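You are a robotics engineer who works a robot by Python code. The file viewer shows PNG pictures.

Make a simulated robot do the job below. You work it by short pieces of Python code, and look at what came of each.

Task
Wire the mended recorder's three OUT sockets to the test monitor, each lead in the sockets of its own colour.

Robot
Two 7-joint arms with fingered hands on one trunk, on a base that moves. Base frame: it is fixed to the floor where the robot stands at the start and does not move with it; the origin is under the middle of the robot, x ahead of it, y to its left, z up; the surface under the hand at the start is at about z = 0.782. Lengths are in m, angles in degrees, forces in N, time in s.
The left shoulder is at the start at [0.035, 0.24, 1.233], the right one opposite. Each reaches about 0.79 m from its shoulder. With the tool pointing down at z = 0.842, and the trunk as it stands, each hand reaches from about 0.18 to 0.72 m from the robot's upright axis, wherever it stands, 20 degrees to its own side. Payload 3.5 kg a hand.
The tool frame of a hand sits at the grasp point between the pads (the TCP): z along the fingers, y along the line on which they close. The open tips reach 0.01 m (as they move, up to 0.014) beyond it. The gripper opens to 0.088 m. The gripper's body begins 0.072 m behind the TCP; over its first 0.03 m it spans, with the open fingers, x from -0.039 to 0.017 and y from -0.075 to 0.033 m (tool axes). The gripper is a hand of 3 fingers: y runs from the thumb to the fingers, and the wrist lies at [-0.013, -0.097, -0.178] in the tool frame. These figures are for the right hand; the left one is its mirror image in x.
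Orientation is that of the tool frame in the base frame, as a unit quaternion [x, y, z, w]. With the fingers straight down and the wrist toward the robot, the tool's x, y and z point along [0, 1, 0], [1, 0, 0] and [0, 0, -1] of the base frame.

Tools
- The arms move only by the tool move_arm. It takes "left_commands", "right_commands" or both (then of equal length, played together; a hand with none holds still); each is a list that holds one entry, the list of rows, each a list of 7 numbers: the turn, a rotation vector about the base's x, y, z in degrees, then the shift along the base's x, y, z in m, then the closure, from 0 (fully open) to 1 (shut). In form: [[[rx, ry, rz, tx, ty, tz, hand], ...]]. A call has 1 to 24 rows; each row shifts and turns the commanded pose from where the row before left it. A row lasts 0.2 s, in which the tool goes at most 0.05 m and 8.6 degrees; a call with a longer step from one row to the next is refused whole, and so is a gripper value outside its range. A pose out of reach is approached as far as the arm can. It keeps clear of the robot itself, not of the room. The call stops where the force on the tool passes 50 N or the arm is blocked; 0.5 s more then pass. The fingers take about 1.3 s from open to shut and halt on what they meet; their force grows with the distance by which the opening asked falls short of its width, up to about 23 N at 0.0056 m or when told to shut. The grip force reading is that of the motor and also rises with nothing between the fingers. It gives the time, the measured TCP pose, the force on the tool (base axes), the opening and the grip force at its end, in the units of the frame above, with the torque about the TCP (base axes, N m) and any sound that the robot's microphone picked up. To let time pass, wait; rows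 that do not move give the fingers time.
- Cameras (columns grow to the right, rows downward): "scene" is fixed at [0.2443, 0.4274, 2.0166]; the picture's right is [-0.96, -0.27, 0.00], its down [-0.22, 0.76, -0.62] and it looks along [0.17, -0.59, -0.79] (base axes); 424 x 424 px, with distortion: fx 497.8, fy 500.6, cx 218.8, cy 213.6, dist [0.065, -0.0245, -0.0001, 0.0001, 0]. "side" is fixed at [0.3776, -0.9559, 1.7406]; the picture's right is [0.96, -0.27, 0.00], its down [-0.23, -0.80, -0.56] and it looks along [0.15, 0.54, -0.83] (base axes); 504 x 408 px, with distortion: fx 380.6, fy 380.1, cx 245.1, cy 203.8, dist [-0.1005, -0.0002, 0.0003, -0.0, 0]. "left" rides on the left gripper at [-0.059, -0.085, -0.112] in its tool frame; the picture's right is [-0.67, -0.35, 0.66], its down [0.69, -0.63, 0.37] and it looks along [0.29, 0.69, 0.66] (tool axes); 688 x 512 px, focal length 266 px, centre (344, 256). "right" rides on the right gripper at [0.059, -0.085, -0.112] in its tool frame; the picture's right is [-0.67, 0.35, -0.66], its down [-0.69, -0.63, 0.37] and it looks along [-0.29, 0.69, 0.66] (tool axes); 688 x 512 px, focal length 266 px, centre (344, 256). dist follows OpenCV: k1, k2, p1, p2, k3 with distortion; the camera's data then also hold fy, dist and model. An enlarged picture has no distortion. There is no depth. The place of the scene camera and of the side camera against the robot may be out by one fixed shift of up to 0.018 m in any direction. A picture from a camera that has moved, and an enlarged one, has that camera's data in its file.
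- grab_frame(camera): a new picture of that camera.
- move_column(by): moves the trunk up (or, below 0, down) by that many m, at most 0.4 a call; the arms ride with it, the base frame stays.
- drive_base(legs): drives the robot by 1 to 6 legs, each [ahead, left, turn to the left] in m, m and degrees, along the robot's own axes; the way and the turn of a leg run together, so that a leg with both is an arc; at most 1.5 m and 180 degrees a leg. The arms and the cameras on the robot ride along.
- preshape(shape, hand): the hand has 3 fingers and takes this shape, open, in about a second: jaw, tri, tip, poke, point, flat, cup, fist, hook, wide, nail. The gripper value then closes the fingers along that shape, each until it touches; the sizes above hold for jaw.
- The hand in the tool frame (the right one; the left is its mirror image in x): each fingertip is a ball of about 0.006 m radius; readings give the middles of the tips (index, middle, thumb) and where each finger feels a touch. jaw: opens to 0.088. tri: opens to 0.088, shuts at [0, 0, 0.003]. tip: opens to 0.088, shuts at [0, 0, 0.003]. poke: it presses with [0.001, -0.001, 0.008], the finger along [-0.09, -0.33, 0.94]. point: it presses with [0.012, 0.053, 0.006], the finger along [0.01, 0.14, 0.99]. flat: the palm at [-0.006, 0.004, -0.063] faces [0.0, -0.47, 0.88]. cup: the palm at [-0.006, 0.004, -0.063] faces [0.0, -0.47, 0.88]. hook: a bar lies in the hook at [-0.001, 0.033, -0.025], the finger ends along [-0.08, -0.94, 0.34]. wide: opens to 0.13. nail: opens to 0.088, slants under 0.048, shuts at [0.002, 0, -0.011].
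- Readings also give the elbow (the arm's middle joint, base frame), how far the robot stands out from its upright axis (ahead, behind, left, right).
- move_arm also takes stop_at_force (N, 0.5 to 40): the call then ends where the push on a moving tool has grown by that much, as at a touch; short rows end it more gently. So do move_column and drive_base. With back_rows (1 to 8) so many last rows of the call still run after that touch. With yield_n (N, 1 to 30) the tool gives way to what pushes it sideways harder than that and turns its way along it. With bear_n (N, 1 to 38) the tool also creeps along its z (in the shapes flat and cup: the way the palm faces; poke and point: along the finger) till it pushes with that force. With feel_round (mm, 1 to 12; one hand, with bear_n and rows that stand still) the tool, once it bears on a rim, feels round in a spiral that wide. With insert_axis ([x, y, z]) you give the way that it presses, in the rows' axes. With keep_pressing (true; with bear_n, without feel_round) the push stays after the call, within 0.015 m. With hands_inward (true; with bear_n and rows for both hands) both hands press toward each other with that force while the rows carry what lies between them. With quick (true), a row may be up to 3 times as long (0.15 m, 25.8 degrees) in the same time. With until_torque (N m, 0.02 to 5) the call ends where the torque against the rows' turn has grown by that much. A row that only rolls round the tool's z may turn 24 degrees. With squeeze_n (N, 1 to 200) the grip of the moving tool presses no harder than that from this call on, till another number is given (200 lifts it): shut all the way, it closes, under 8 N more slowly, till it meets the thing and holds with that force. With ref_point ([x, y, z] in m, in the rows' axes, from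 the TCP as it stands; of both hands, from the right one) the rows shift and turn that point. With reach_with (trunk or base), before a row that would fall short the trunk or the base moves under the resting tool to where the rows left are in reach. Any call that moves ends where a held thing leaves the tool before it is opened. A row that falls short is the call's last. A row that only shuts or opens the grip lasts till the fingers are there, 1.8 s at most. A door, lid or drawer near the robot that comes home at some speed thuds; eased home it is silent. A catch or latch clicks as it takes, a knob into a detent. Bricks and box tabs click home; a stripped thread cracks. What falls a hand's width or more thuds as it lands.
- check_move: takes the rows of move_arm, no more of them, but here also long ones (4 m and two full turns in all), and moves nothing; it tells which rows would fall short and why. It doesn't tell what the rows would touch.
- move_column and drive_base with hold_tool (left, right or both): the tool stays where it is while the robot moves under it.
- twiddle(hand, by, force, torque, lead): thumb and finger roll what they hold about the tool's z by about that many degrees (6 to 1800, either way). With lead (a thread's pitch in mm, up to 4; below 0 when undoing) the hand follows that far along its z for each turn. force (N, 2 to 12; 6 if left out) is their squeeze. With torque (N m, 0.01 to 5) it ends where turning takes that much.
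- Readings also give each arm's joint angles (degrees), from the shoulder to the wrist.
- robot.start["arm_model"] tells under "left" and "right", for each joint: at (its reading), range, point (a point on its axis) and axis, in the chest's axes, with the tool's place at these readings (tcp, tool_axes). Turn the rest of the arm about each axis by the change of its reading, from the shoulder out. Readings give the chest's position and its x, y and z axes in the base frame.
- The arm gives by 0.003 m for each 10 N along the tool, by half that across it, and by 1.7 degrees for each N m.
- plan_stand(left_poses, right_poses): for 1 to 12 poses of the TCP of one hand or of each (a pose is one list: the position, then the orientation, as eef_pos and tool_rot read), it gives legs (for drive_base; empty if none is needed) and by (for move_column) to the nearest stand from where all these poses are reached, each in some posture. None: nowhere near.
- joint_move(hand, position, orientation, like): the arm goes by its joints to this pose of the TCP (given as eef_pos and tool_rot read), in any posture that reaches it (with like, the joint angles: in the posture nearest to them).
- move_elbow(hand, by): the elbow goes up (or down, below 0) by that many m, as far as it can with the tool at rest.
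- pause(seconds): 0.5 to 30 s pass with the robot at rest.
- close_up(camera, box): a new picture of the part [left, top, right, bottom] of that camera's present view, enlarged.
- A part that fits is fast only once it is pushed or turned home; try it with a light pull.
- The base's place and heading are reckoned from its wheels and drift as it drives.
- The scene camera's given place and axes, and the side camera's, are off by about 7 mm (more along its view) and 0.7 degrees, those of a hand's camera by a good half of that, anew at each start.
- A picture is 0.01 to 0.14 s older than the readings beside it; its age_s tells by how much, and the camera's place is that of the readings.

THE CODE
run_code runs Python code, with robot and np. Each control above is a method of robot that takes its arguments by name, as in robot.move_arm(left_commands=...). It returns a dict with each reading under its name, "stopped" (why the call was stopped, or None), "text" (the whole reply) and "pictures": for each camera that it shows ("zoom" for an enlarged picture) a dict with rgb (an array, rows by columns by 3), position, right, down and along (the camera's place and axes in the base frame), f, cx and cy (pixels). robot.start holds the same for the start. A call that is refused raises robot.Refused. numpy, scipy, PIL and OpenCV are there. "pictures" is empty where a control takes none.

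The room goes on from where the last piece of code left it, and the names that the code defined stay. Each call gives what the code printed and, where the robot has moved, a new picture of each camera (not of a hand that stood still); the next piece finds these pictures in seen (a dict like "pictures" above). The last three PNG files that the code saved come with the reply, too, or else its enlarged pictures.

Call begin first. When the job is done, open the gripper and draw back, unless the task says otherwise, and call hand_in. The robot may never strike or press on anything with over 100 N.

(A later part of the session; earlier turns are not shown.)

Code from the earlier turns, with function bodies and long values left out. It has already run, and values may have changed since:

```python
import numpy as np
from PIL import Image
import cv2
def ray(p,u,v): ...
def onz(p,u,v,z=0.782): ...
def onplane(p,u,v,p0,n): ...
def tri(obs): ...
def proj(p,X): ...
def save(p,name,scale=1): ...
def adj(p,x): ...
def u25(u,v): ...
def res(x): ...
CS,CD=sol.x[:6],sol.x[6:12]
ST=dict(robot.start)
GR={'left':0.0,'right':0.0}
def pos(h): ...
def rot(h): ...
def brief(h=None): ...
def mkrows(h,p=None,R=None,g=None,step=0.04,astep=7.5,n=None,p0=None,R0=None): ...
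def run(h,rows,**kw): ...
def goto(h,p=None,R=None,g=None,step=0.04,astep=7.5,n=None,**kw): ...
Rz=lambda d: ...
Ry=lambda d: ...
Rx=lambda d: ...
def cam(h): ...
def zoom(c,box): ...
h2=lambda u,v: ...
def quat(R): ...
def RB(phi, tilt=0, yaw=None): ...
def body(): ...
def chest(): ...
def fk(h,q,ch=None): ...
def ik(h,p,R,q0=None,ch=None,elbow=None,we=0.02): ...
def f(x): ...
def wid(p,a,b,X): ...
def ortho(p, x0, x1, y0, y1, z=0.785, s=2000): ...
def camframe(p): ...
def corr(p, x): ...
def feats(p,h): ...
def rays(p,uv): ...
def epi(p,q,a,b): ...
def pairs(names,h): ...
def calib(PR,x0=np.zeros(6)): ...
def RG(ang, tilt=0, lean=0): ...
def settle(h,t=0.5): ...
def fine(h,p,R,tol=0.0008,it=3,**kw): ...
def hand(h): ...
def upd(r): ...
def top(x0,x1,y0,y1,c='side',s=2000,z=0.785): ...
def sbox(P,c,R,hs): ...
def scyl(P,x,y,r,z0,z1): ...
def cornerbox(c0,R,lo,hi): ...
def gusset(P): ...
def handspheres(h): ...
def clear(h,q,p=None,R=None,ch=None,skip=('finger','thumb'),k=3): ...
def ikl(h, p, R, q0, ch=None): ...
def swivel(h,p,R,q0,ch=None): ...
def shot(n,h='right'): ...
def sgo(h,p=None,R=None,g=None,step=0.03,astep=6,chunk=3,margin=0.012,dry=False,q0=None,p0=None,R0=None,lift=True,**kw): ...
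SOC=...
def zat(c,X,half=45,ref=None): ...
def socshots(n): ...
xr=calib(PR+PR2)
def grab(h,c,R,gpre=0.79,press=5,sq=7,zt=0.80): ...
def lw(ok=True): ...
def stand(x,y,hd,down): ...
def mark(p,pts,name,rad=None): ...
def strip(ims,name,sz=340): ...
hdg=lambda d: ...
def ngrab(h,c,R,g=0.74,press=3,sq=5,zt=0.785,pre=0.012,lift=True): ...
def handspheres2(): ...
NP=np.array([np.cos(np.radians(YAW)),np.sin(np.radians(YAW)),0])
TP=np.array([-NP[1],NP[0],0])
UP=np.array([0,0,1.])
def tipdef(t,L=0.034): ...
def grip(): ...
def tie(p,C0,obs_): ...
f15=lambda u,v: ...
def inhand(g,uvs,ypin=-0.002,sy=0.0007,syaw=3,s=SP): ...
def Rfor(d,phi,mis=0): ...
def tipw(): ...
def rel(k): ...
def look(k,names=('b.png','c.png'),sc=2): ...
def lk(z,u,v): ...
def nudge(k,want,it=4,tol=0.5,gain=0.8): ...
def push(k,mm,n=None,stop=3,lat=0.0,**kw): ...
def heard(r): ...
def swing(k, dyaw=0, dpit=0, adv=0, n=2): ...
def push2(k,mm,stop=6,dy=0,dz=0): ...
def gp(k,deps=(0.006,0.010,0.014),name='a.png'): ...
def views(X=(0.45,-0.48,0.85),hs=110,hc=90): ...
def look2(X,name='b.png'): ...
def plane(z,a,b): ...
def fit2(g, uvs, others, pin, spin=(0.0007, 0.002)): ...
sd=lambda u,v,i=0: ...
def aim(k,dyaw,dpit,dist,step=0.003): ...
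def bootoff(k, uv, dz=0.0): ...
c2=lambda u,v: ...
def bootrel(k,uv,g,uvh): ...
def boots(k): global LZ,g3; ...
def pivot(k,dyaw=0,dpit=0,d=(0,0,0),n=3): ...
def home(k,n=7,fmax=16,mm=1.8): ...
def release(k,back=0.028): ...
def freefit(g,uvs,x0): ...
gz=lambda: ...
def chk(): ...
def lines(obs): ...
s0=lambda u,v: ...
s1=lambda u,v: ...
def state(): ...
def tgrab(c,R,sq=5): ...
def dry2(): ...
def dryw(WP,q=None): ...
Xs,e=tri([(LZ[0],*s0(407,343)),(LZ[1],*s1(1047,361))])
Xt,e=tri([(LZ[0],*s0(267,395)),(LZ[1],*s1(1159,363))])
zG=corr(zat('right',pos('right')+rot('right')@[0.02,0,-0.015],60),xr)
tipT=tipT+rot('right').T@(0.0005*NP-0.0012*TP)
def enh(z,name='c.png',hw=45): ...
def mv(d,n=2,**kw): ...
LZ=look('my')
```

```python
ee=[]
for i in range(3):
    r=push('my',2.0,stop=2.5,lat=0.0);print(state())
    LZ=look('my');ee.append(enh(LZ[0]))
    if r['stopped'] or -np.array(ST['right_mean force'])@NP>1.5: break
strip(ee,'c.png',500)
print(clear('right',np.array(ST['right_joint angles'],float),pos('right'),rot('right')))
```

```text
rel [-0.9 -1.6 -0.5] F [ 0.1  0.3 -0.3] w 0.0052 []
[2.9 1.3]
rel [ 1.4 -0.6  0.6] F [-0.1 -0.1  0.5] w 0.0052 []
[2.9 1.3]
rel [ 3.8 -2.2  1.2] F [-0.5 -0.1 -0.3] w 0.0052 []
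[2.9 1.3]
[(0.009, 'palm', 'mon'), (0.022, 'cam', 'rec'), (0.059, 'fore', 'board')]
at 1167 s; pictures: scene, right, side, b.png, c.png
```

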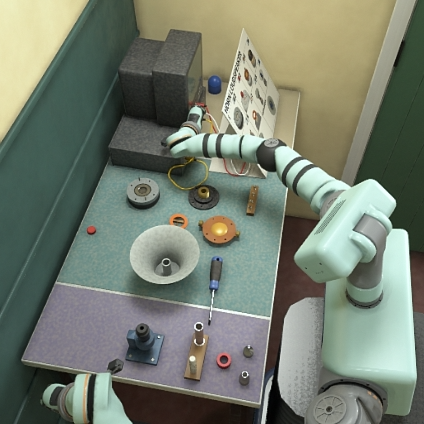

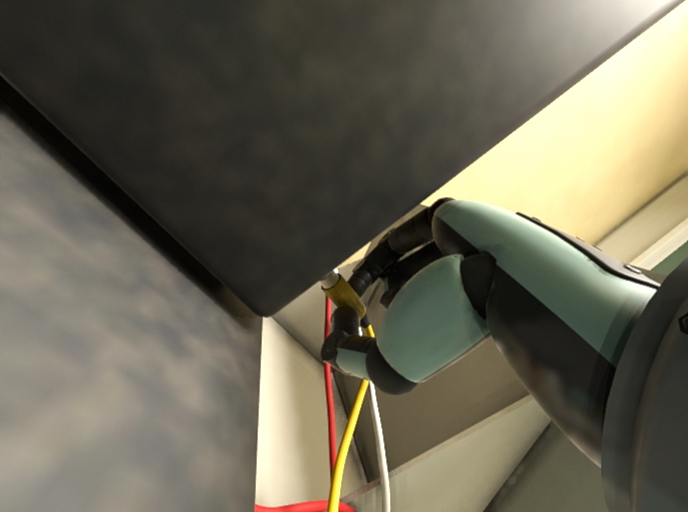

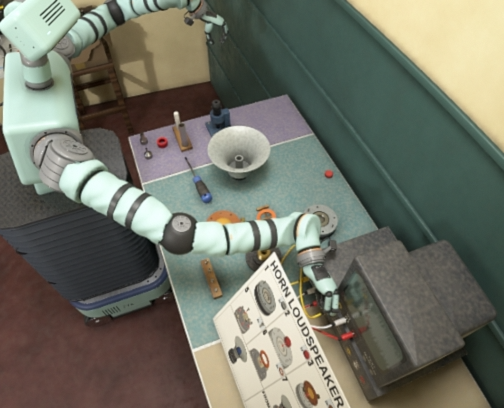

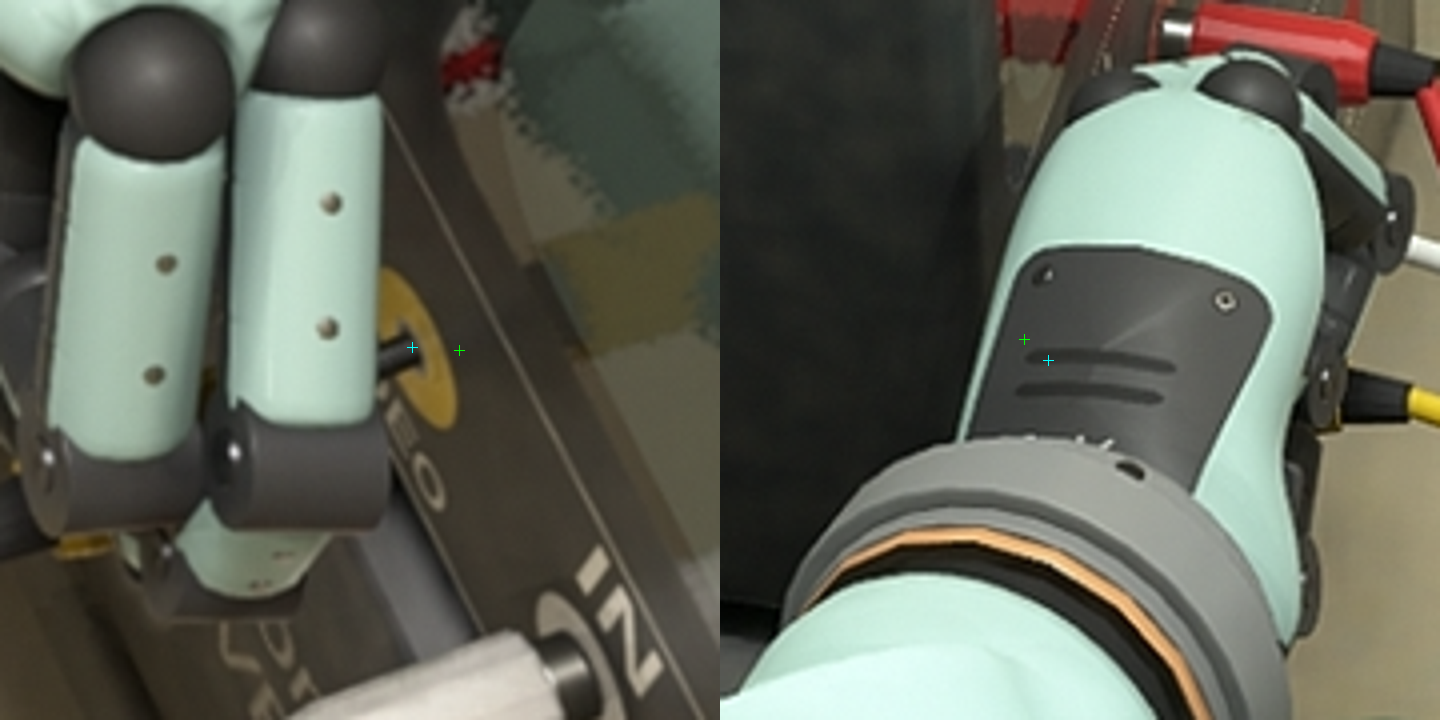

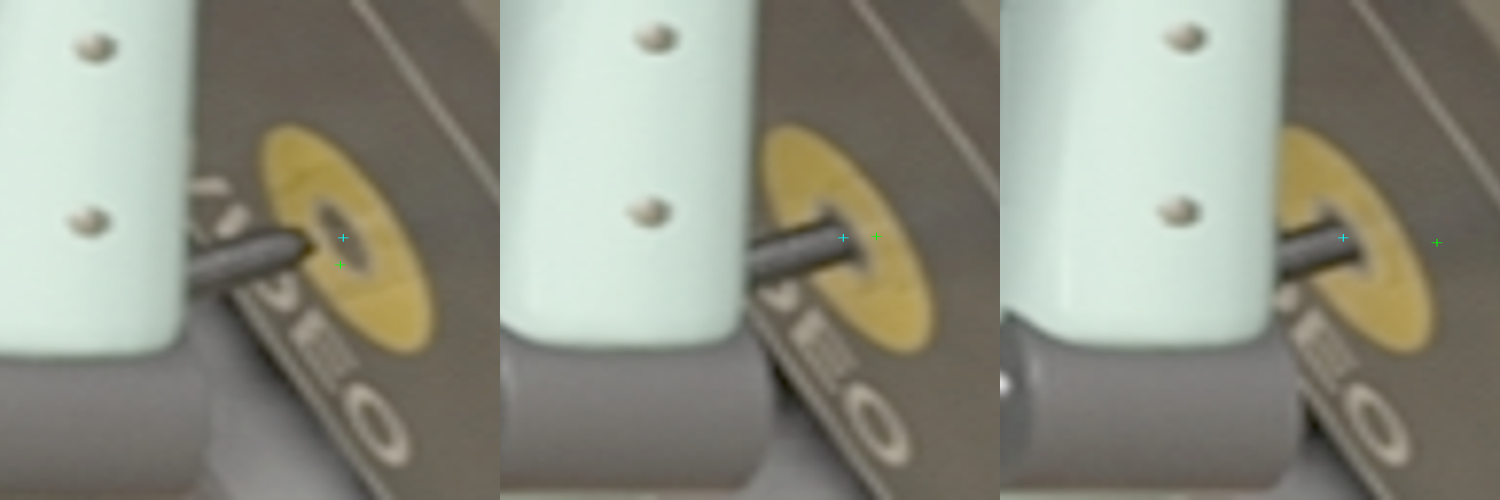

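```python
r=push2('my',1.6,stop=3)
def pivy(k,deg,d=(0,0,0),n=3):
    R0=rot('right');rv=R0[:,1]*deg;pp=np.array([0.0025,-0.0015,-0.011])
    rp=R0@pp;sh=(NP*d[0]+TP*d[1]+np.array(UP)*d[2])/1000
    r=run('right',[[*(rv/n),*(sh/n),GR['right']]]*n,ref_point=[float(t) for t in rp],stop_at_force=5)
    settle('right');F=np.array(ST['right_mean force']);pw=pos('right')+rot('right')@pp-SOC[k]
    print('pinch',(np.array([pw@NP,pw@TP,pw[2]])*1000).round(1),'F',np.round([F@NP,F@TP,F[2]],1),'w',ST['right_width'],state(),clear('right',np.array(ST['right_joint angles'],float),pos('right'),rot('right'))[:2]);return r
ims=[];chk()
for i in range(3):
    F=np.array(ST['right_mean force'])
    r=pivy('my',3.5,d=(0.6,float(np.clip(0.4*(F@TP),-.6,.6)),float(np.clip(0.4*F[2],-.6,.6))));chk()
    if r['stopped']: break
strip(ims,'a.png',400)
LZ=look('my')
```

```text
rel [ 4.1 -0.9  0.1] F [-2.8  0.   0. ] M [-0.08, 0.0, 0.05] w 0.0053 []
   w 0.0053 gf 8.2 touch [[0.0026, 0.0038, -0.0109], None, [0.0027, -0.0071, -0.0108]]
pinch [-30.5   2.5   1.3] F [-2.8 -0.1 -0.6] w 0.0053 [2.9 1.6] [(0.013, 'palm', 'mon'), (0.024, 'cam', 'rec')]
   w 0.0053 gf 8.3 touch [[0.0028, 0.0037, -0.0113], None, [0.0024, -0.0067, -0.011]]
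pinch [-29.8   1.9   1. ] F [-4.6 -0.7  0. ] w 0.0053 [2.9 1.6] [(0.016, 'palm', 'mon'), (0.027, 'cam', 'rec')]
   w 0.0053 gf 9.0 touch [[0.0019, 0.0043, -0.0109], None, [0.0016, -0.0079, -0.0102]]
pinch [-29.    1.5   1. ] F [-4.4 -0.5 -0.4] w 0.0053 [2.9 2.2] [(0.019, 'palm', 'mon'), (0.029, 'cam', 'rec')]
   w 0.0053 gf 8.1 touch [[0.0027, 0.0041, -0.0114], None, [0.0025, -0.0069, -0.011]]
at 1173 s; pictures: scene, right, side, a.png, b.png
```

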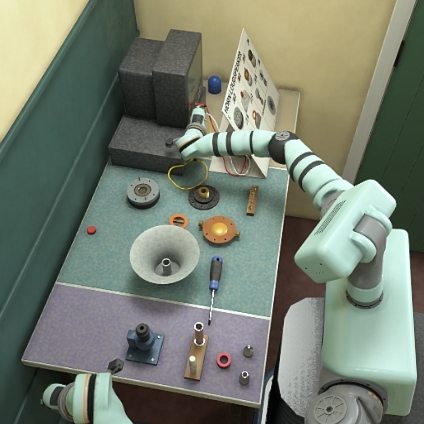

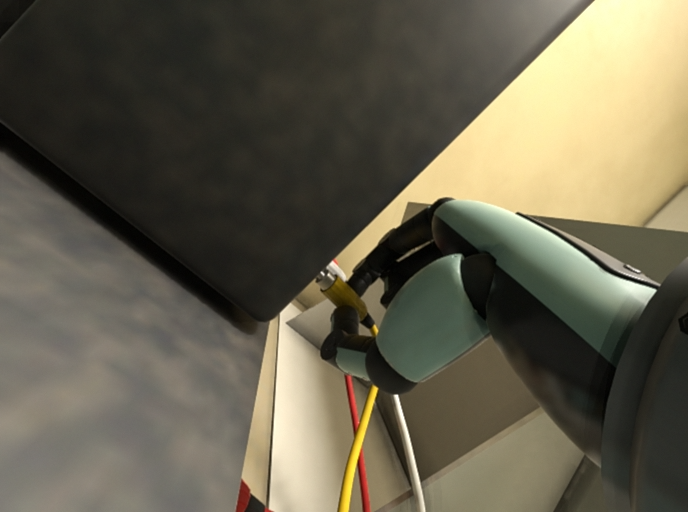

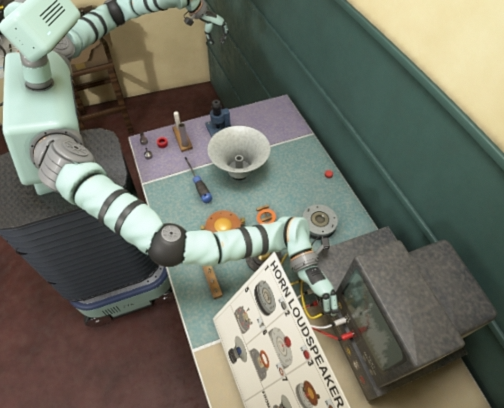

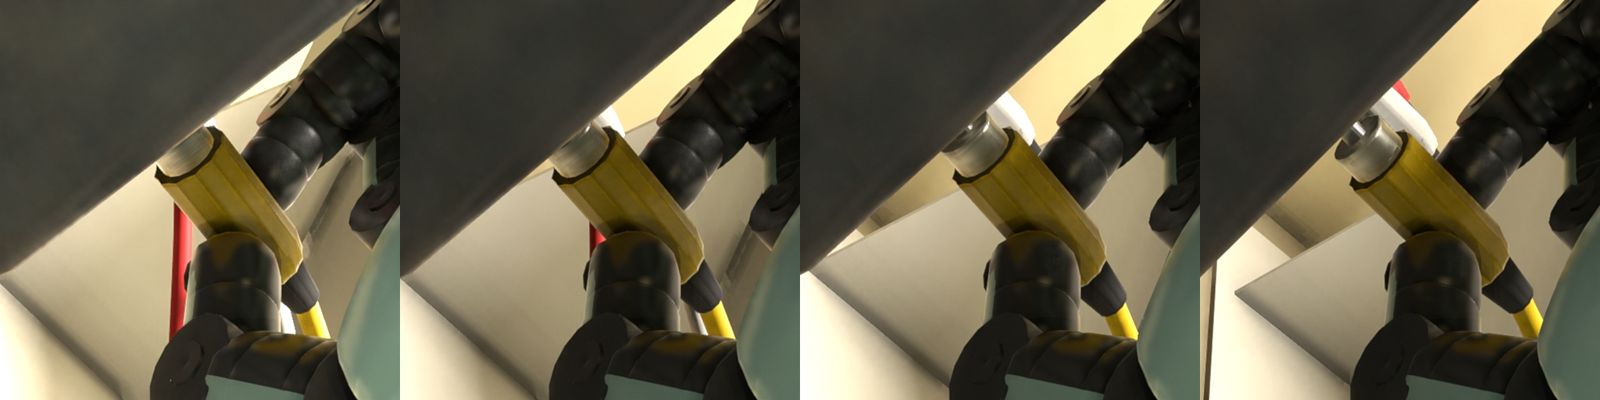

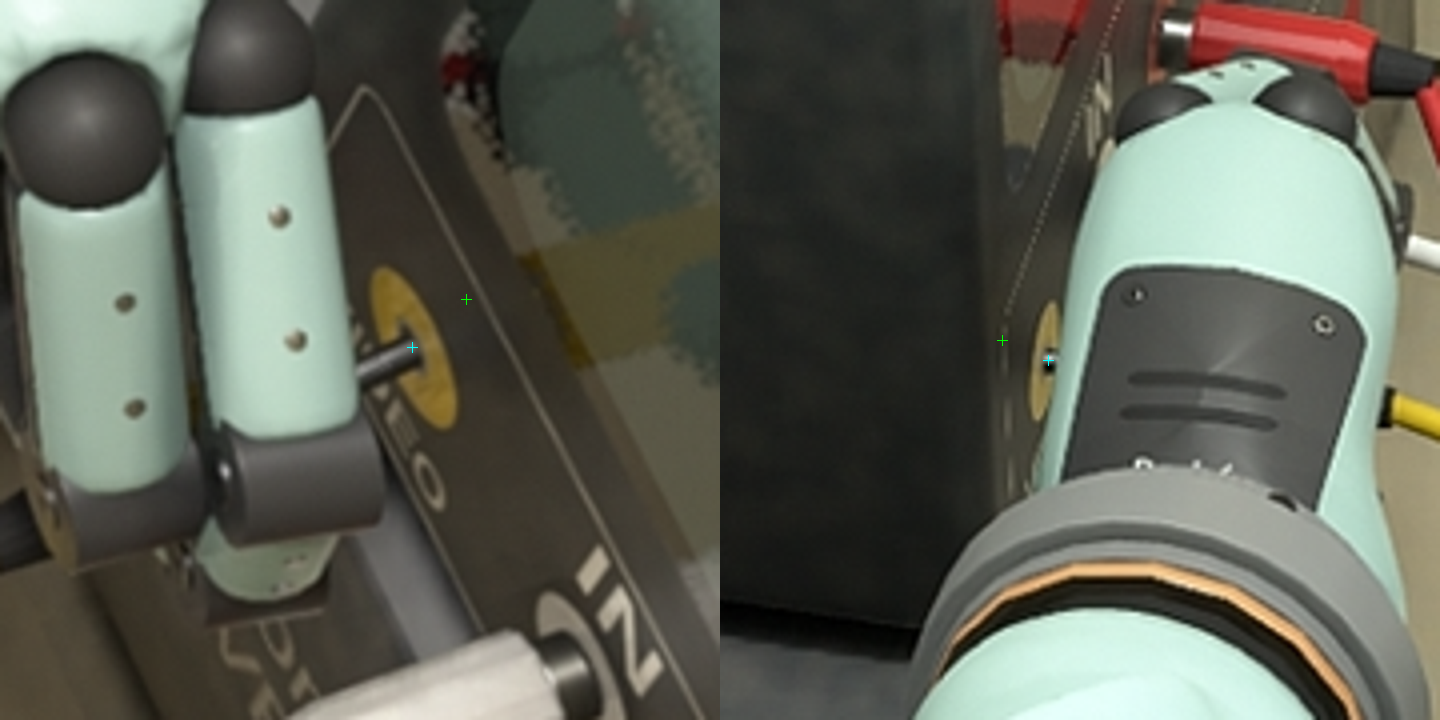

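```python
r=pivy('my',2.5,d=(0,-0.2,-0.2))
tipT=rot('right').T@(SOC['my']+0.005*NP-pos('right'));print(tipT)
ims=[]
run('right',[[0,0,0,0,0,0,1.0]]*3,squeeze_n=14);chk()
r=push2('my',1.8);chk()
run('right',[[0,0,0,0,0,0,1.0]]*3,squeeze_n=20);chk()
ok=home('my',n=8);print(ok);chk()
print(clear('right',np.array(ST['right_joint angles'],float),pos('right'),rot('right')))
strip(ims,'a.png',400)
LZ=look('my')
```

```text
pinch [-29.1   1.4   0.8] F [-1.9  0.3 -0.3] w 0.0053 [2.9 1.7] [(0.022, 'palm', 'mon'), (0.032, 'cam', 'rec')]
[ 0.0365 -0.001  -0.0077]
   w 0.0047 gf 14.0 touch [[0.0034, 0.0042, -0.0101], None, [0.0019, -0.0064, -0.0109]]
rel [7.  0.3 1.1] F [-3.9 -0.7 -0.1] M [0.03, 0.01, 0.03] w 0.0046 []
   w 0.0046 gf 13.9 touch [[0.003, 0.0035, -0.0104], None, [0.002, -0.0073, -0.0106]]
   w 0.0048 gf 20.2 touch [[0.0027, 0.0039, -0.0114], None, [0.0026, -0.0073, -0.0112]]
rel [7.6 0.4 0.6] F [-7.1  0.2 -0.6] M [0.01, -0.06, 0.06] w 0.005 []
rel [7.5 1.  1.4] F [-9.6  0.  -0.1] M [0.01, -0.03, 0.05] w 0.0049 []
rel [7.9 1.1 1.4] F [-10.7   0.3   0.3] M [-0.02, -0.09, 0.05] w 0.005 []
rel [ 9.8 -0.3  1.9] F [-12.8   1.4  -0.2] M [0.02, -0.1, 0.08] w 0.0049 []
rel [12.1  0.5  0.1] F [-14.    1.3   0.3] M [0.01, -0.15, 0.07] w 0.0049 []
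rel [15.7  1.6  1.2] F [-10.    1.5  -0.3] M [0.01, -0.05, 0.11] w 0.005 ['heard: snapclock: 1186.0']
True
   w 0.005 gf 20.1 touch [[0.0021, 0.0048, -0.011], None, [0.0021, -0.0064, -0.0122]]
[(0.014, 'palm', 'mon'), (0.033, 'cam', 'rec'), (0.048, 'fore', 'board')]
at 1186 s; pictures: scene, right, side, a.png, b.png
```

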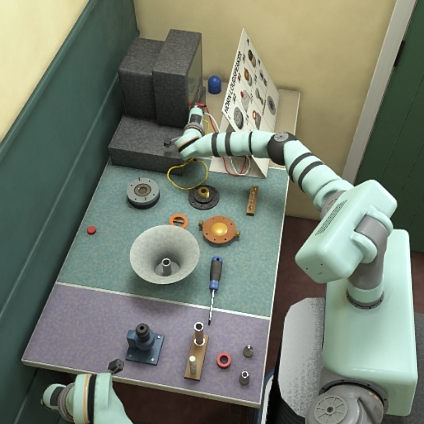

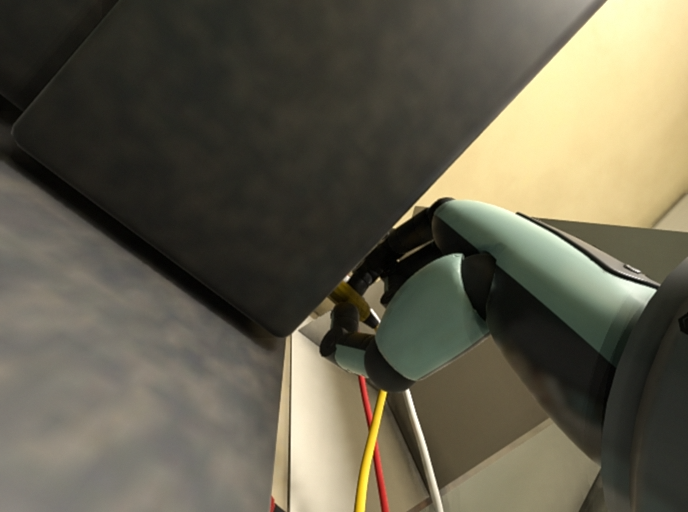

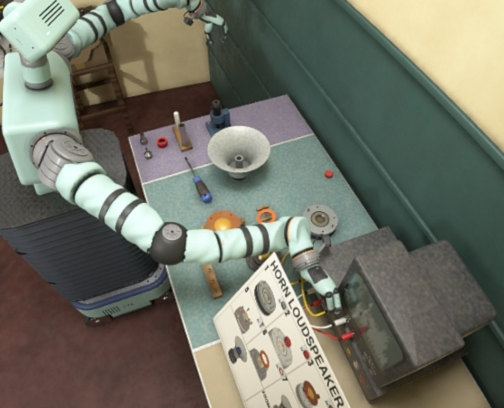

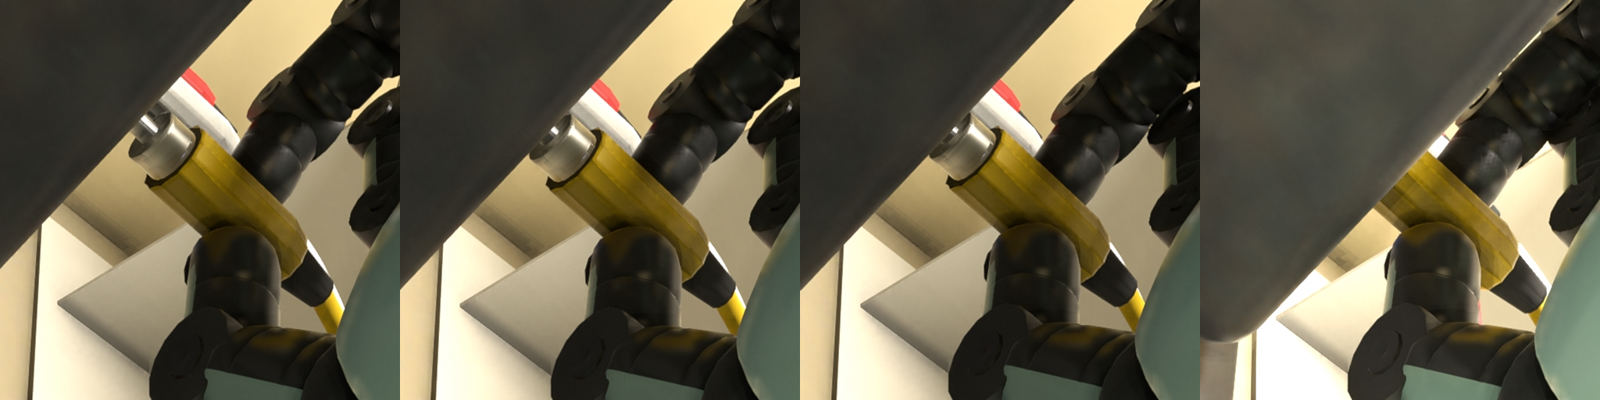

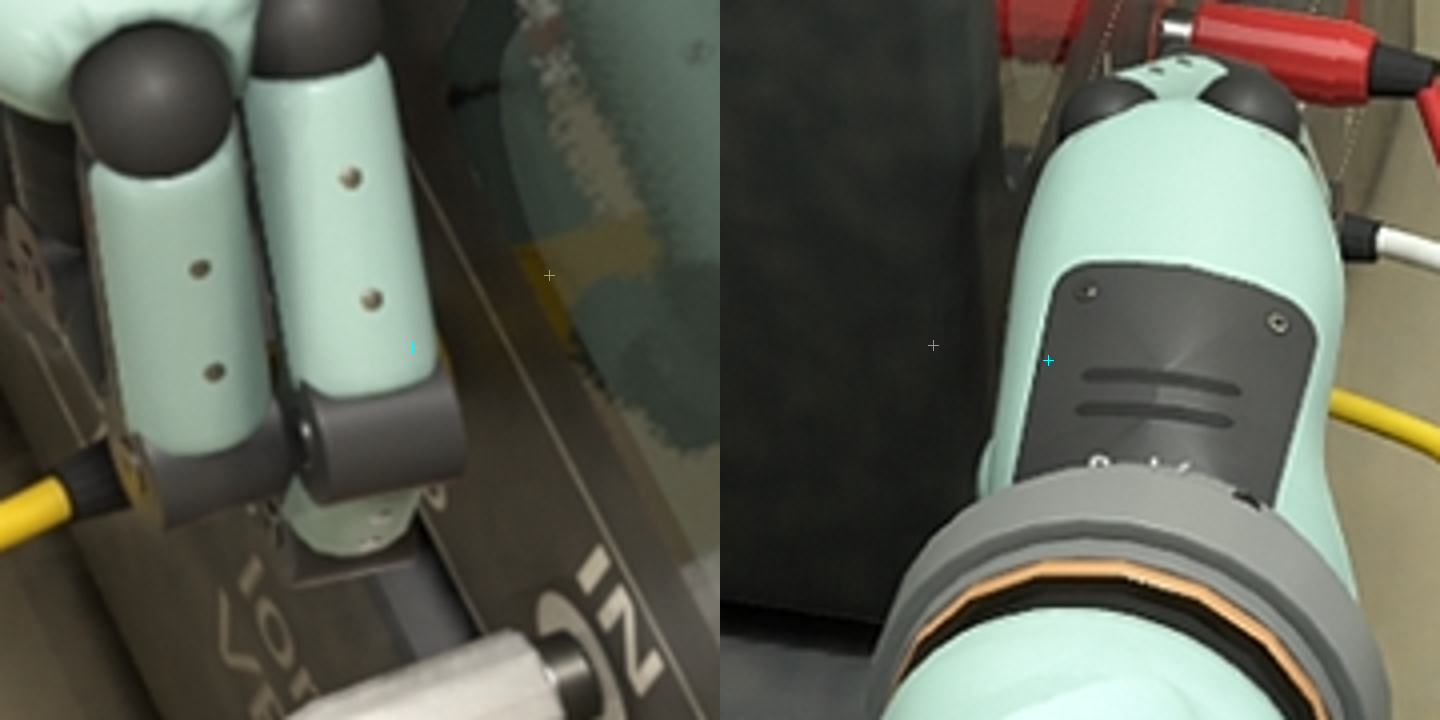

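```python
ok=release('my');print(ok)
if ok:
    p0=pos('right');R0=rot('right')
    ok=sgo('right',p0+0.05*TP+[-0.005,0,0.035],R0,step=0.012,lift=False,margin=0.002,stop_at_force=4)
LZ=look('my')
```

```text
rel [16.   1.4  1.4] F [-11.1   2.2  -0.8] M [-0.06, -0.08, 0.1] w 0.005 []
rel [14.6  2.7  1. ] F [-8.7 -0.3  0.1] M [0.01, -0.04, 0.04] w 0.005 []
rel [14.   2.4  0.8] F [-4.   0.3 -0.3] M [0.01, -0.02, 0.04] w 0.005 []
rel [13.4  3.2  1.5] F [ 0.4 -0.6  1.2] M [0.03, 0.02, 0.02] w 0.0049 []
rel [13.   2.9  1.4] F [ 2.5 -0.1  0.7] M [-0.01, 0.0, -0.01] w 0.0048 []
right p [ 0.6341 -0.7501  0.8925] w 0.0225 gf 0.0 F [1.24, -0.1, 0.61] [-0.3, 0.3, 0.3] 
   tips [[0.0022, 0.017, -0.0113], [-0.0083, -0.0031, -0.0404], [0.0013, -0.0178, -0.0104]] 
   touch None
right at [ 0.632  -0.7314  0.912 ] q [  59.   74.  -54.   66.   44. -111.  141.] el [0.3126, -0.5637, 1.0438] worst (0.019, 'palm', 'mon') now (0.028, 'palm', 'mon')
True
right at [ 0.6224 -0.6806  0.9475] q [  58.   75.  -48.   79.   54. -129.  148.] el [0.3065, -0.5676, 1.0486] worst (0.035, 'palm', 'mon') now (0.054, 'palm', 'board')
at 1200 s; pictures: scene, right, side, b.png
```

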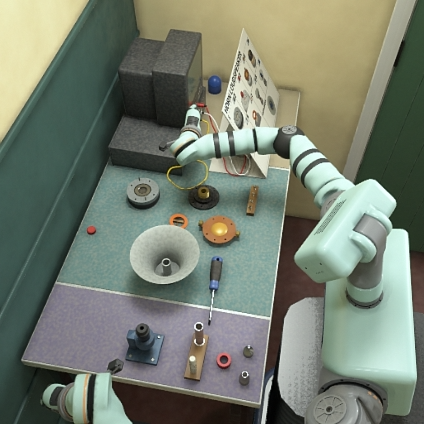

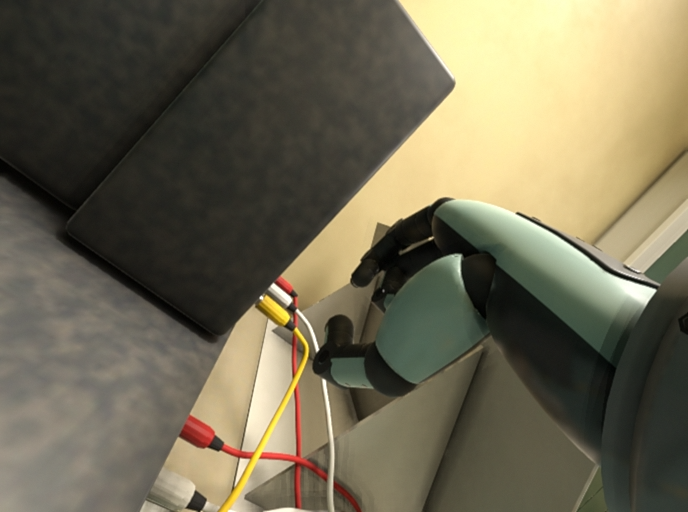

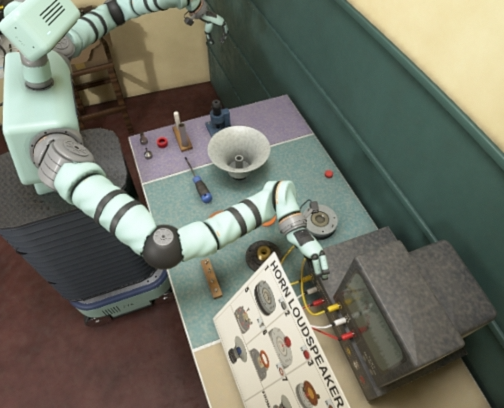

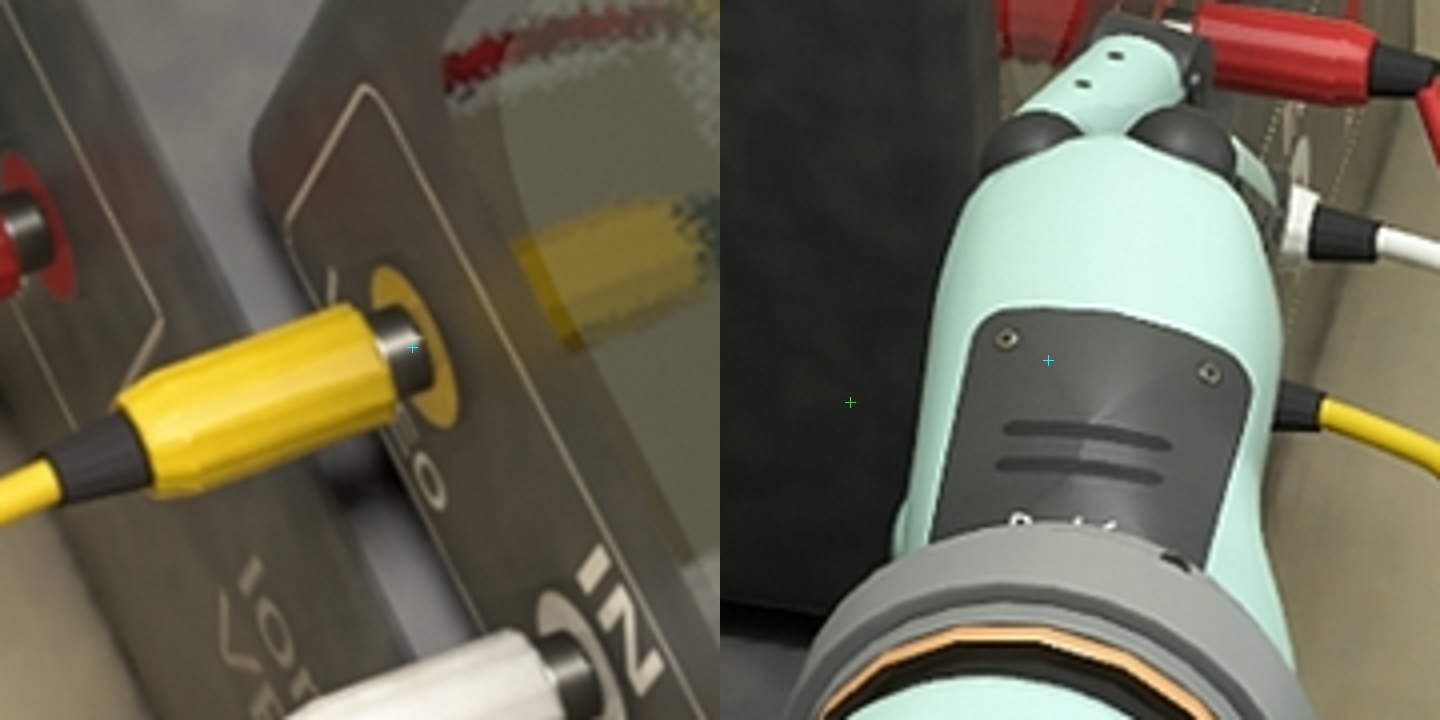

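```python
ok=sgo('right',np.array([0.63,-0.61,0.99]),RB(35,6,8),step=0.02,lift=False,stop_at_force=5)
if ok: ok=sgo('right',np.array([0.68,-0.50,1.02]),RB(15,6,25),step=0.025,lift=False)
if ok: ok=sgo('right',np.array([0.72,-0.40,1.05]),RG(50),step=0.03,lift=False)
st=robot.start['pictures']
outs=[]
for c in ('scene','side'):
    a=st[c]['rgb'];b=robot.grab_frame(camera=c)['pictures'][c]['rgb']
    outs.append((a,b))
A=np.hstack([cv2.resize(x[20:410,20:310],None,fx=2.6,fy=2.6,interpolation=cv2.INTER_CUBIC) for x in outs[0]]);Image.fromarray(A).save('a.png')
A=np.hstack([cv2.resize(x[90:408,120:480],None,fx=2.6,fy=2.6,interpolation=cv2.INTER_CUBIC) for x in outs[1]]);Image.fromarray(A).save('b.png')
```

```text
right at [ 0.6298 -0.6103  0.9897] q [  61.   75.  -41.   91.   67. -142.  152.] el [0.3141, -0.5651, 1.061] worst (0.054, 'palm', 'board') now (0.08, 'palm', 'board')
right at [ 0.6792 -0.5028  1.0206] q [  73.   67.  -36.   86.   78. -135.  134.] el [0.3529, -0.5291, 1.0759] worst (0.099, 'palm', 'board') now (0.145, 'upper', 'board')
right at [ 0.72   -0.4005  1.0499] q [  87.   54.  -34.   67.   84. -128.  104.] el [0.4001, -0.4581, 1.0997] worst (0.146, 'upper', 'board') now (0.148, 'palm', 'wall')
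at 1208 s; pictures: scene, right, side, a.png, b.png
```

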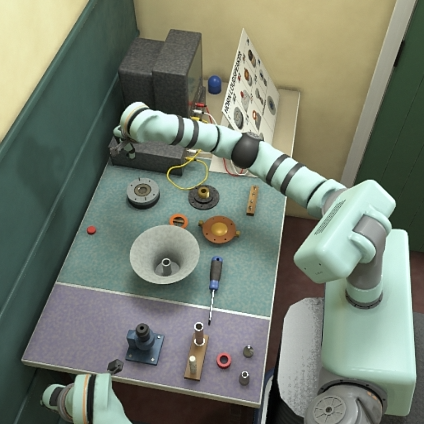

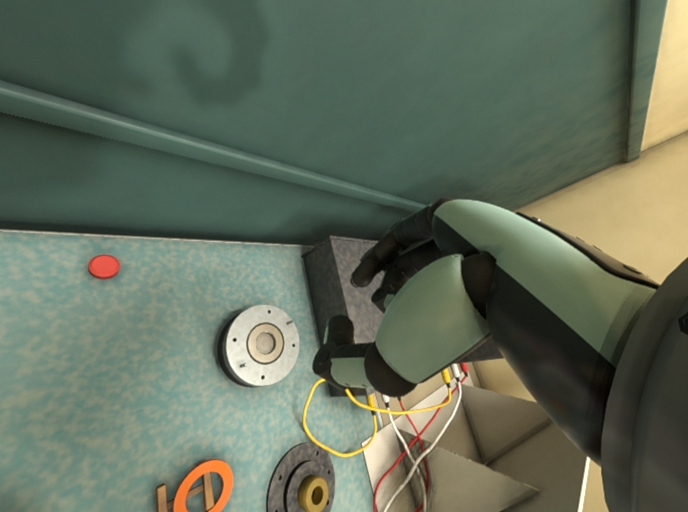

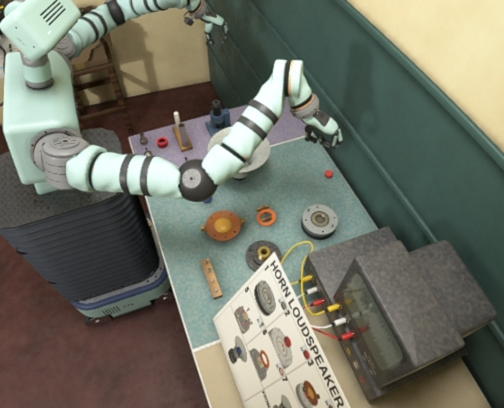

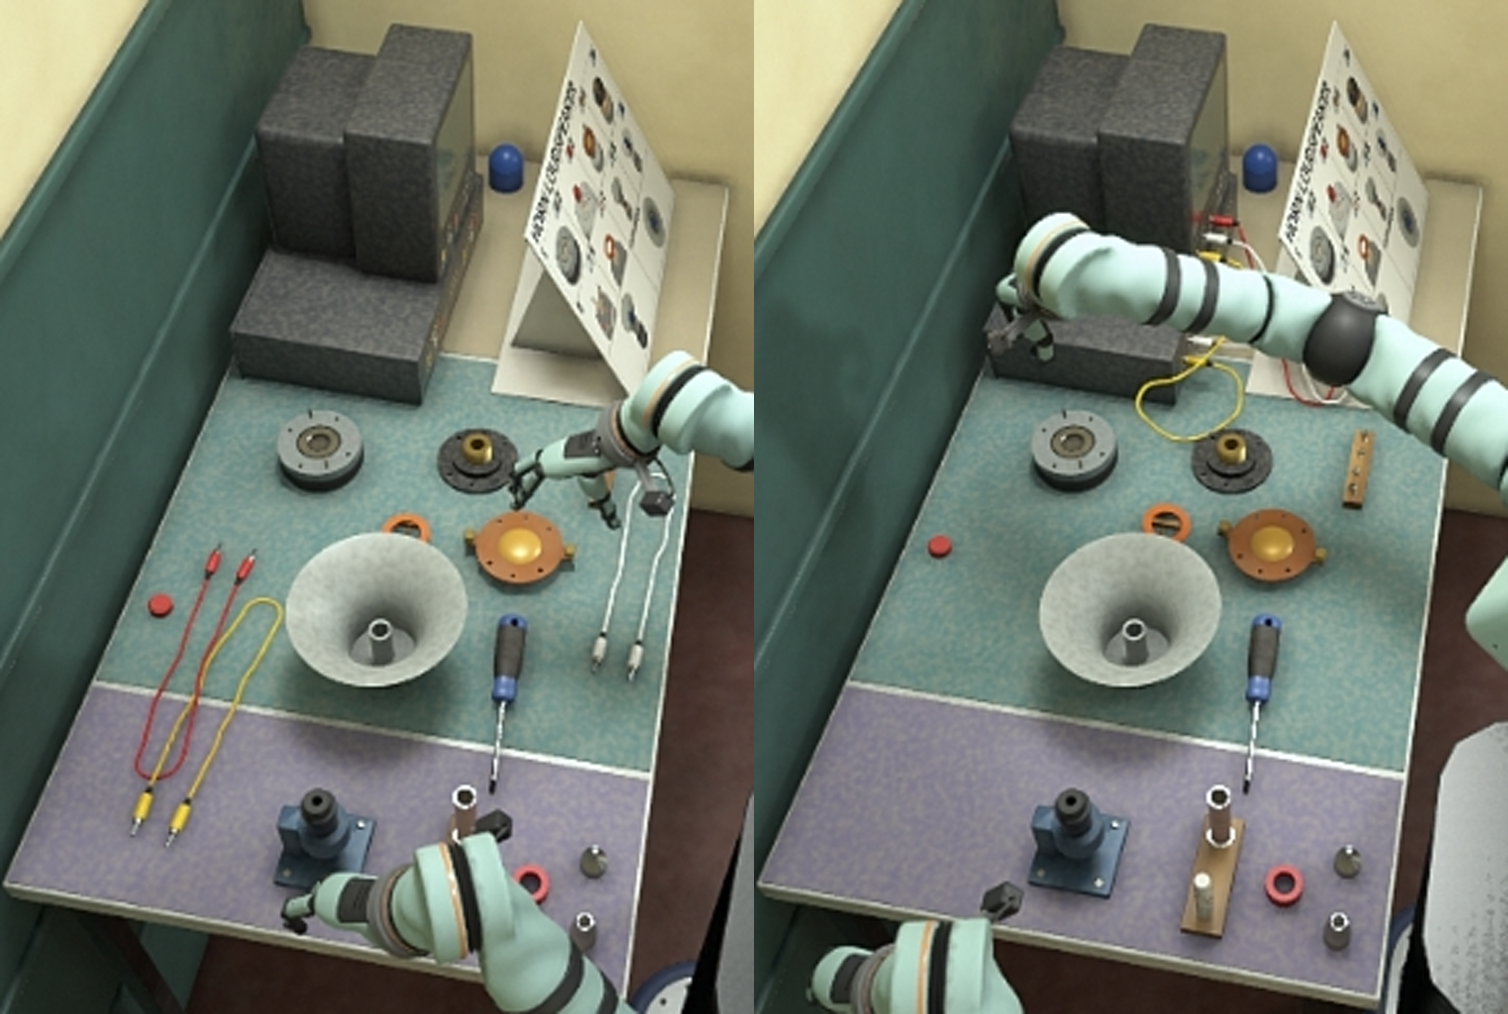

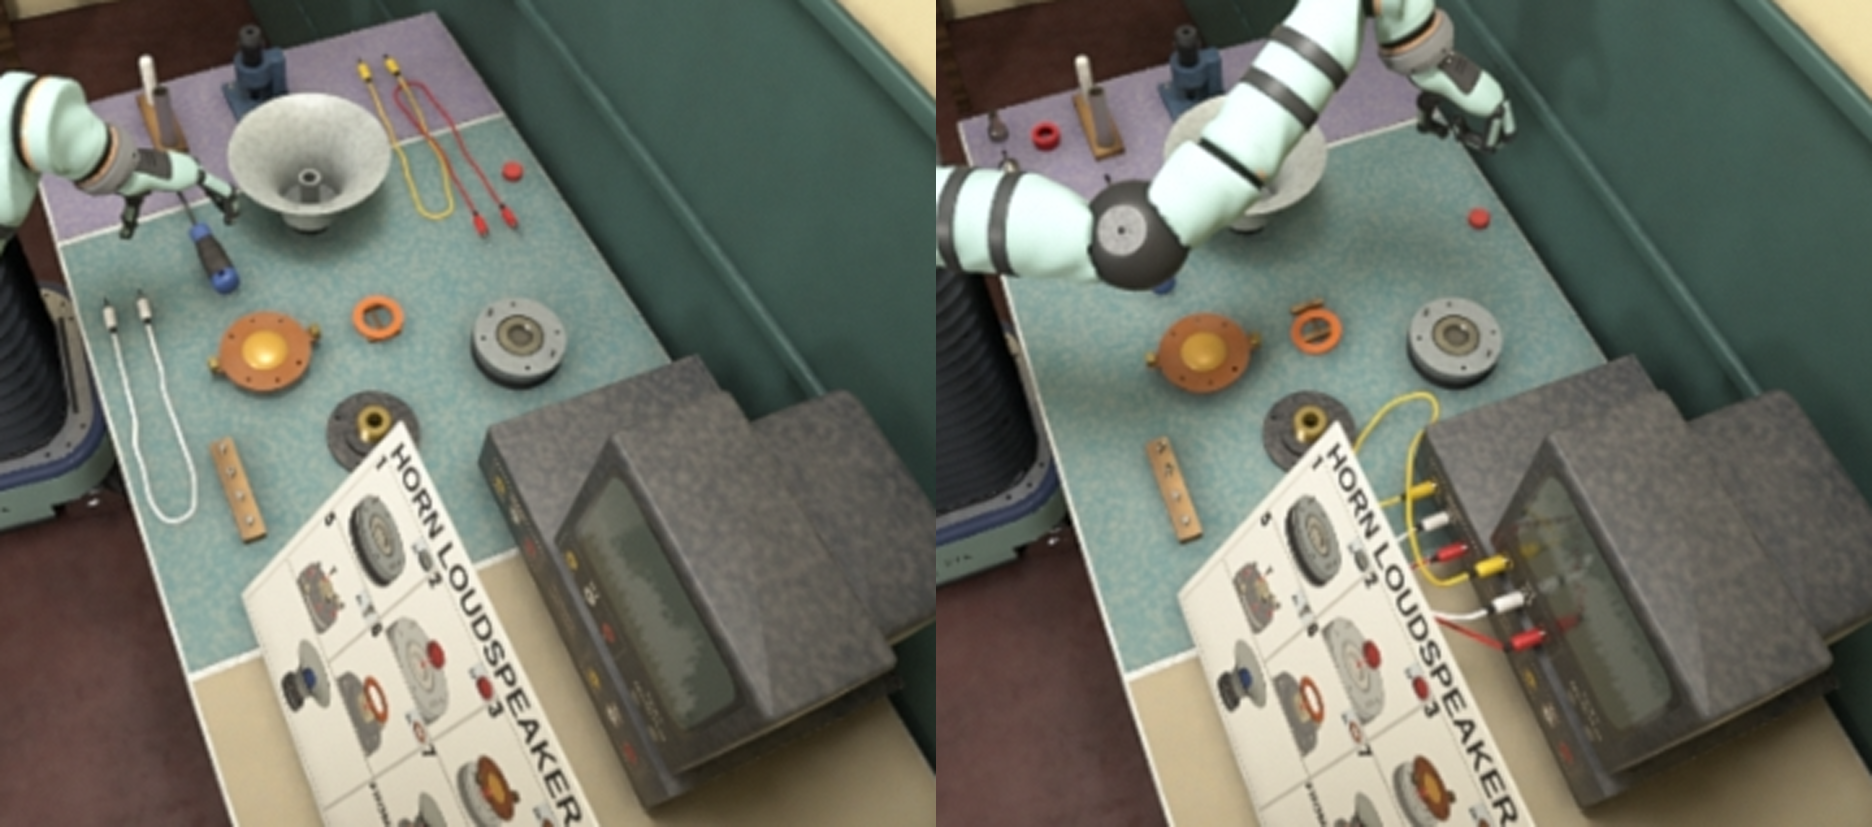

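```python
def capxy(p,C,box):
    im=p['rgb'].astype(int);m=(im[...,0]-im[...,1]>60)&(im[...,0]-im[...,2]>60)
    mm=np.zeros_like(m);mm[box[1]:box[3],box[0]:box[2]]=True;m&=mm
    v,u=np.nonzero(m);return onz(adj(p,C),u.mean(),v.mean(),0.787),len(u)
now={c:robot.grab_frame(camera=c)['pictures'][c] for c in('scene','side')}
print('start',capxy(st['scene'],CS,[72,243,92,263]),capxy(st['side'],CD,[308,147,326,164]))
print('now',capxy(now['scene'],CS,[80,220,102,240]),capxy(now['side'],CD,[319,165,339,183]))
Rcap=RG(182,tilt=-42)
for R_ in (RG(90),RG(110),RG(130,tilt=-15),RG(150,tilt=-25),RG(170,tilt=-35),Rcap):
    for p_ in ([0.833,-0.303,0.7905],[0.829,-0.22,0.7905]):
        print(round(hdg(R_[:,0])),p_,clear('right',np.array(ST['right_joint angles'],float),np.array(p_),R_,skip=('upper','fore','wrist'),k=5))
```

```text
start (array([ 0.8308, -0.2231,  0.787 ]), 46) (array([ 0.828 , -0.2174,  0.787 ]), 34)
now (array([ 0.8387, -0.3053,  0.787 ]), 39) (array([ 0.8356, -0.2987,  0.787 ]), 35)
90 [0.833, -0.303, 0.7905] [(-0.002, 'finger', 'wall'), (0.011, 'thumb', 'table'), (0.033, 'palm', 'rail'), (0.07, 'cam', 'horn'), (0.095, 'palm', 'mag')]
90 [0.829, -0.22, 0.7905] [(-0.006, 'finger', 'wall'), (0.011, 'thumb', 'table'), (0.032, 'palm', 'rail'), (0.075, 'flange', 'horn'), (0.166, 'flange', 'mag')]
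110 [0.833, -0.303, 0.7905] [(0.001, 'finger', 'wall'), (0.011, 'thumb', 'table'), (0.032, 'palm', 'rail'), (0.061, 'cam', 'horn'), (0.084, 'palm', 'mag')]
110 [0.829, -0.22, 0.7905] [(-0.003, 'finger', 'wall'), (0.011, 'thumb', 'table'), (0.03, 'palm', 'rail'), (0.051, 'cam', 'horn'), (0.15, 'flange', 'mag')]
130 [0.833, -0.303, 0.7905] [(0.011, 'thumb', 'table'), (0.013, 'finger', 'wall'), (0.037, 'palm', 'rail'), (0.048, 'cam', 'horn'), (0.087, 'palm', 'mag')]
130 [0.829, -0.22, 0.7905] [(0.009, 'finger', 'wall'), (0.011, 'thumb', 'table'), (0.028, 'cam', 'horn'), (0.035, 'palm', 'rail'), (0.157, 'flange', 'mag')]
150 [0.833, -0.303, 0.7905] [(0.01, 'thumb', 'table'), (0.025, 'finger', 'wall'), (0.051, 'palm', 'rail'), (0.059, 'cam', 'horn'), (0.078, 'flange', 'mag')]
150 [0.829, -0.22, 0.7905] [(0.01, 'thumb', 'table'), (0.02, 'cam', 'horn'), (0.021, 'finger', 'wall'), (0.048, 'palm', 'rail'), (0.147, 'flange', 'mag')]
170 [0.833, -0.303, 0.7905] [(0.009, 'thumb', 'table'), (0.035, 'cam', 'mag'), (0.039, 'finger', 'wall'), (0.07, 'palm', 'rail'), (0.091, 'cam', 'horn')]
170 [0.829, -0.22, 0.7905] [(0.009, 'thumb', 'table'), (0.035, 'finger', 'wall'), (0.038, 'cam', 'horn'), (0.067, 'palm', 'rail'), (0.116, 'cam', 'mag')]
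-178 [0.833, -0.303, 0.7905] [(0.006, 'cam', 'mag'), (0.007, 'thumb', 'table'), (0.049, 'finger', 'wall'), (0.079, 'flange', 'rail'), (0.11, 'flange', 'horn')]
-178 [0.829, -0.22, 0.7905] [(0.007, 'thumb', 'table'), (0.045, 'finger', 'wall'), (0.06, 'cam', 'horn'), (0.075, 'flange', 'rail'), (0.088, 'cam', 'mag')]
at 1208 s; pictures: none, as the robot has not moved
```

```python
upd(robot.preshape(shape='tip',hand='right'));GR['right']=0.0
run('right',[[0,0,0,0,0,0,0.56]]*2)
ok=sgo('right',np.array([0.72,-0.37,1.0]),RG(80),step=0.03)
upd(robot.move_column(by=-0.115,hold_tool='both'));body();print(ST['right_elbow'],ST['right_joint angles'])
Rc=RG(172,tilt=-38)
WP=[((0.76,-0.33,0.98),RG(125,tilt=-20)),((0.81,-0.305,0.93),Rc),((0.833,-0.303,0.84),Rc),((0.835,-0.303,0.7905),Rc),((0.835,-0.303,0.80),Rc),((0.829,-0.22,0.80),Rc),((0.829,-0.22,0.7905),Rc)]
dryw(WP)
```

```text
right at [ 0.7206 -0.3697  1.001 ] q [  76.   56.  -29.   76.   82. -107.   72.] el [0.3847, -0.4828, 1.0589] worst (0.138, 'palm', 'wall') now (0.138, 'palm', 'wall')
base [0.0104, -0.1014, 5.4] chest [0.1095, -0.0899, 0.9552] tilt 23.9 travel [-0.054, 0.4] out [0.724, 0.246, 0.533, 0.5]
[0.4356, -0.4871, 0.9937] [101.7, 66.8, -27.9, 80.2, 105.0, -132.3, 85.8]
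dry [ 0.76 -0.33  0.98] q [  98.   56.  -19.   75.   93. -118.   26.] ik 0.0001 el [ 0.465 -0.446  0.958] worst (0.092, 'upper', 'dia')
dry [ 0.81  -0.305  0.93 ] q [  90.   48.   -7.   65.   97. -100.  -42.] ik 0.0 el [ 0.469 -0.43   0.91 ] worst (0.045, 'upper', 'dia')
dry [ 0.833 -0.303  0.84 ] q [ 82.  44.  -6.  61.  90. -89. -54.] ik 0.0 el [ 0.463 -0.42   0.866] worst (0.001, 'upper', 'dia')
dry [ 0.835 -0.303  0.79 ] q [ 78.  41.  -5.  60.  87. -83. -59.] ik 0.0002 el [ 0.455 -0.419  0.841] worst (-0.024, 'upper', 'dia')
dry [ 0.835 -0.303  0.8  ] q [ 79.  42.  -5.  60.  88. -84. -58.] ik 0.0001 el [ 0.456 -0.419  0.846] worst (-0.019, 'upper', 'dia')
dry [ 0.829 -0.22   0.8  ] q [ 81.  36. -11.  65.  80. -81. -49.] ik 0.0 el [ 0.464 -0.385  0.839] worst (-0.026, 'upper', 'dia')
dry [ 0.829 -0.22   0.79 ] q [ 80.  35. -11.  65.  79. -80. -50.] ik 0.0001 el [ 0.462 -0.385  0.834] worst (-0.031, 'upper', 'dia')
at 1215 s; pictures: scene, right, side
```

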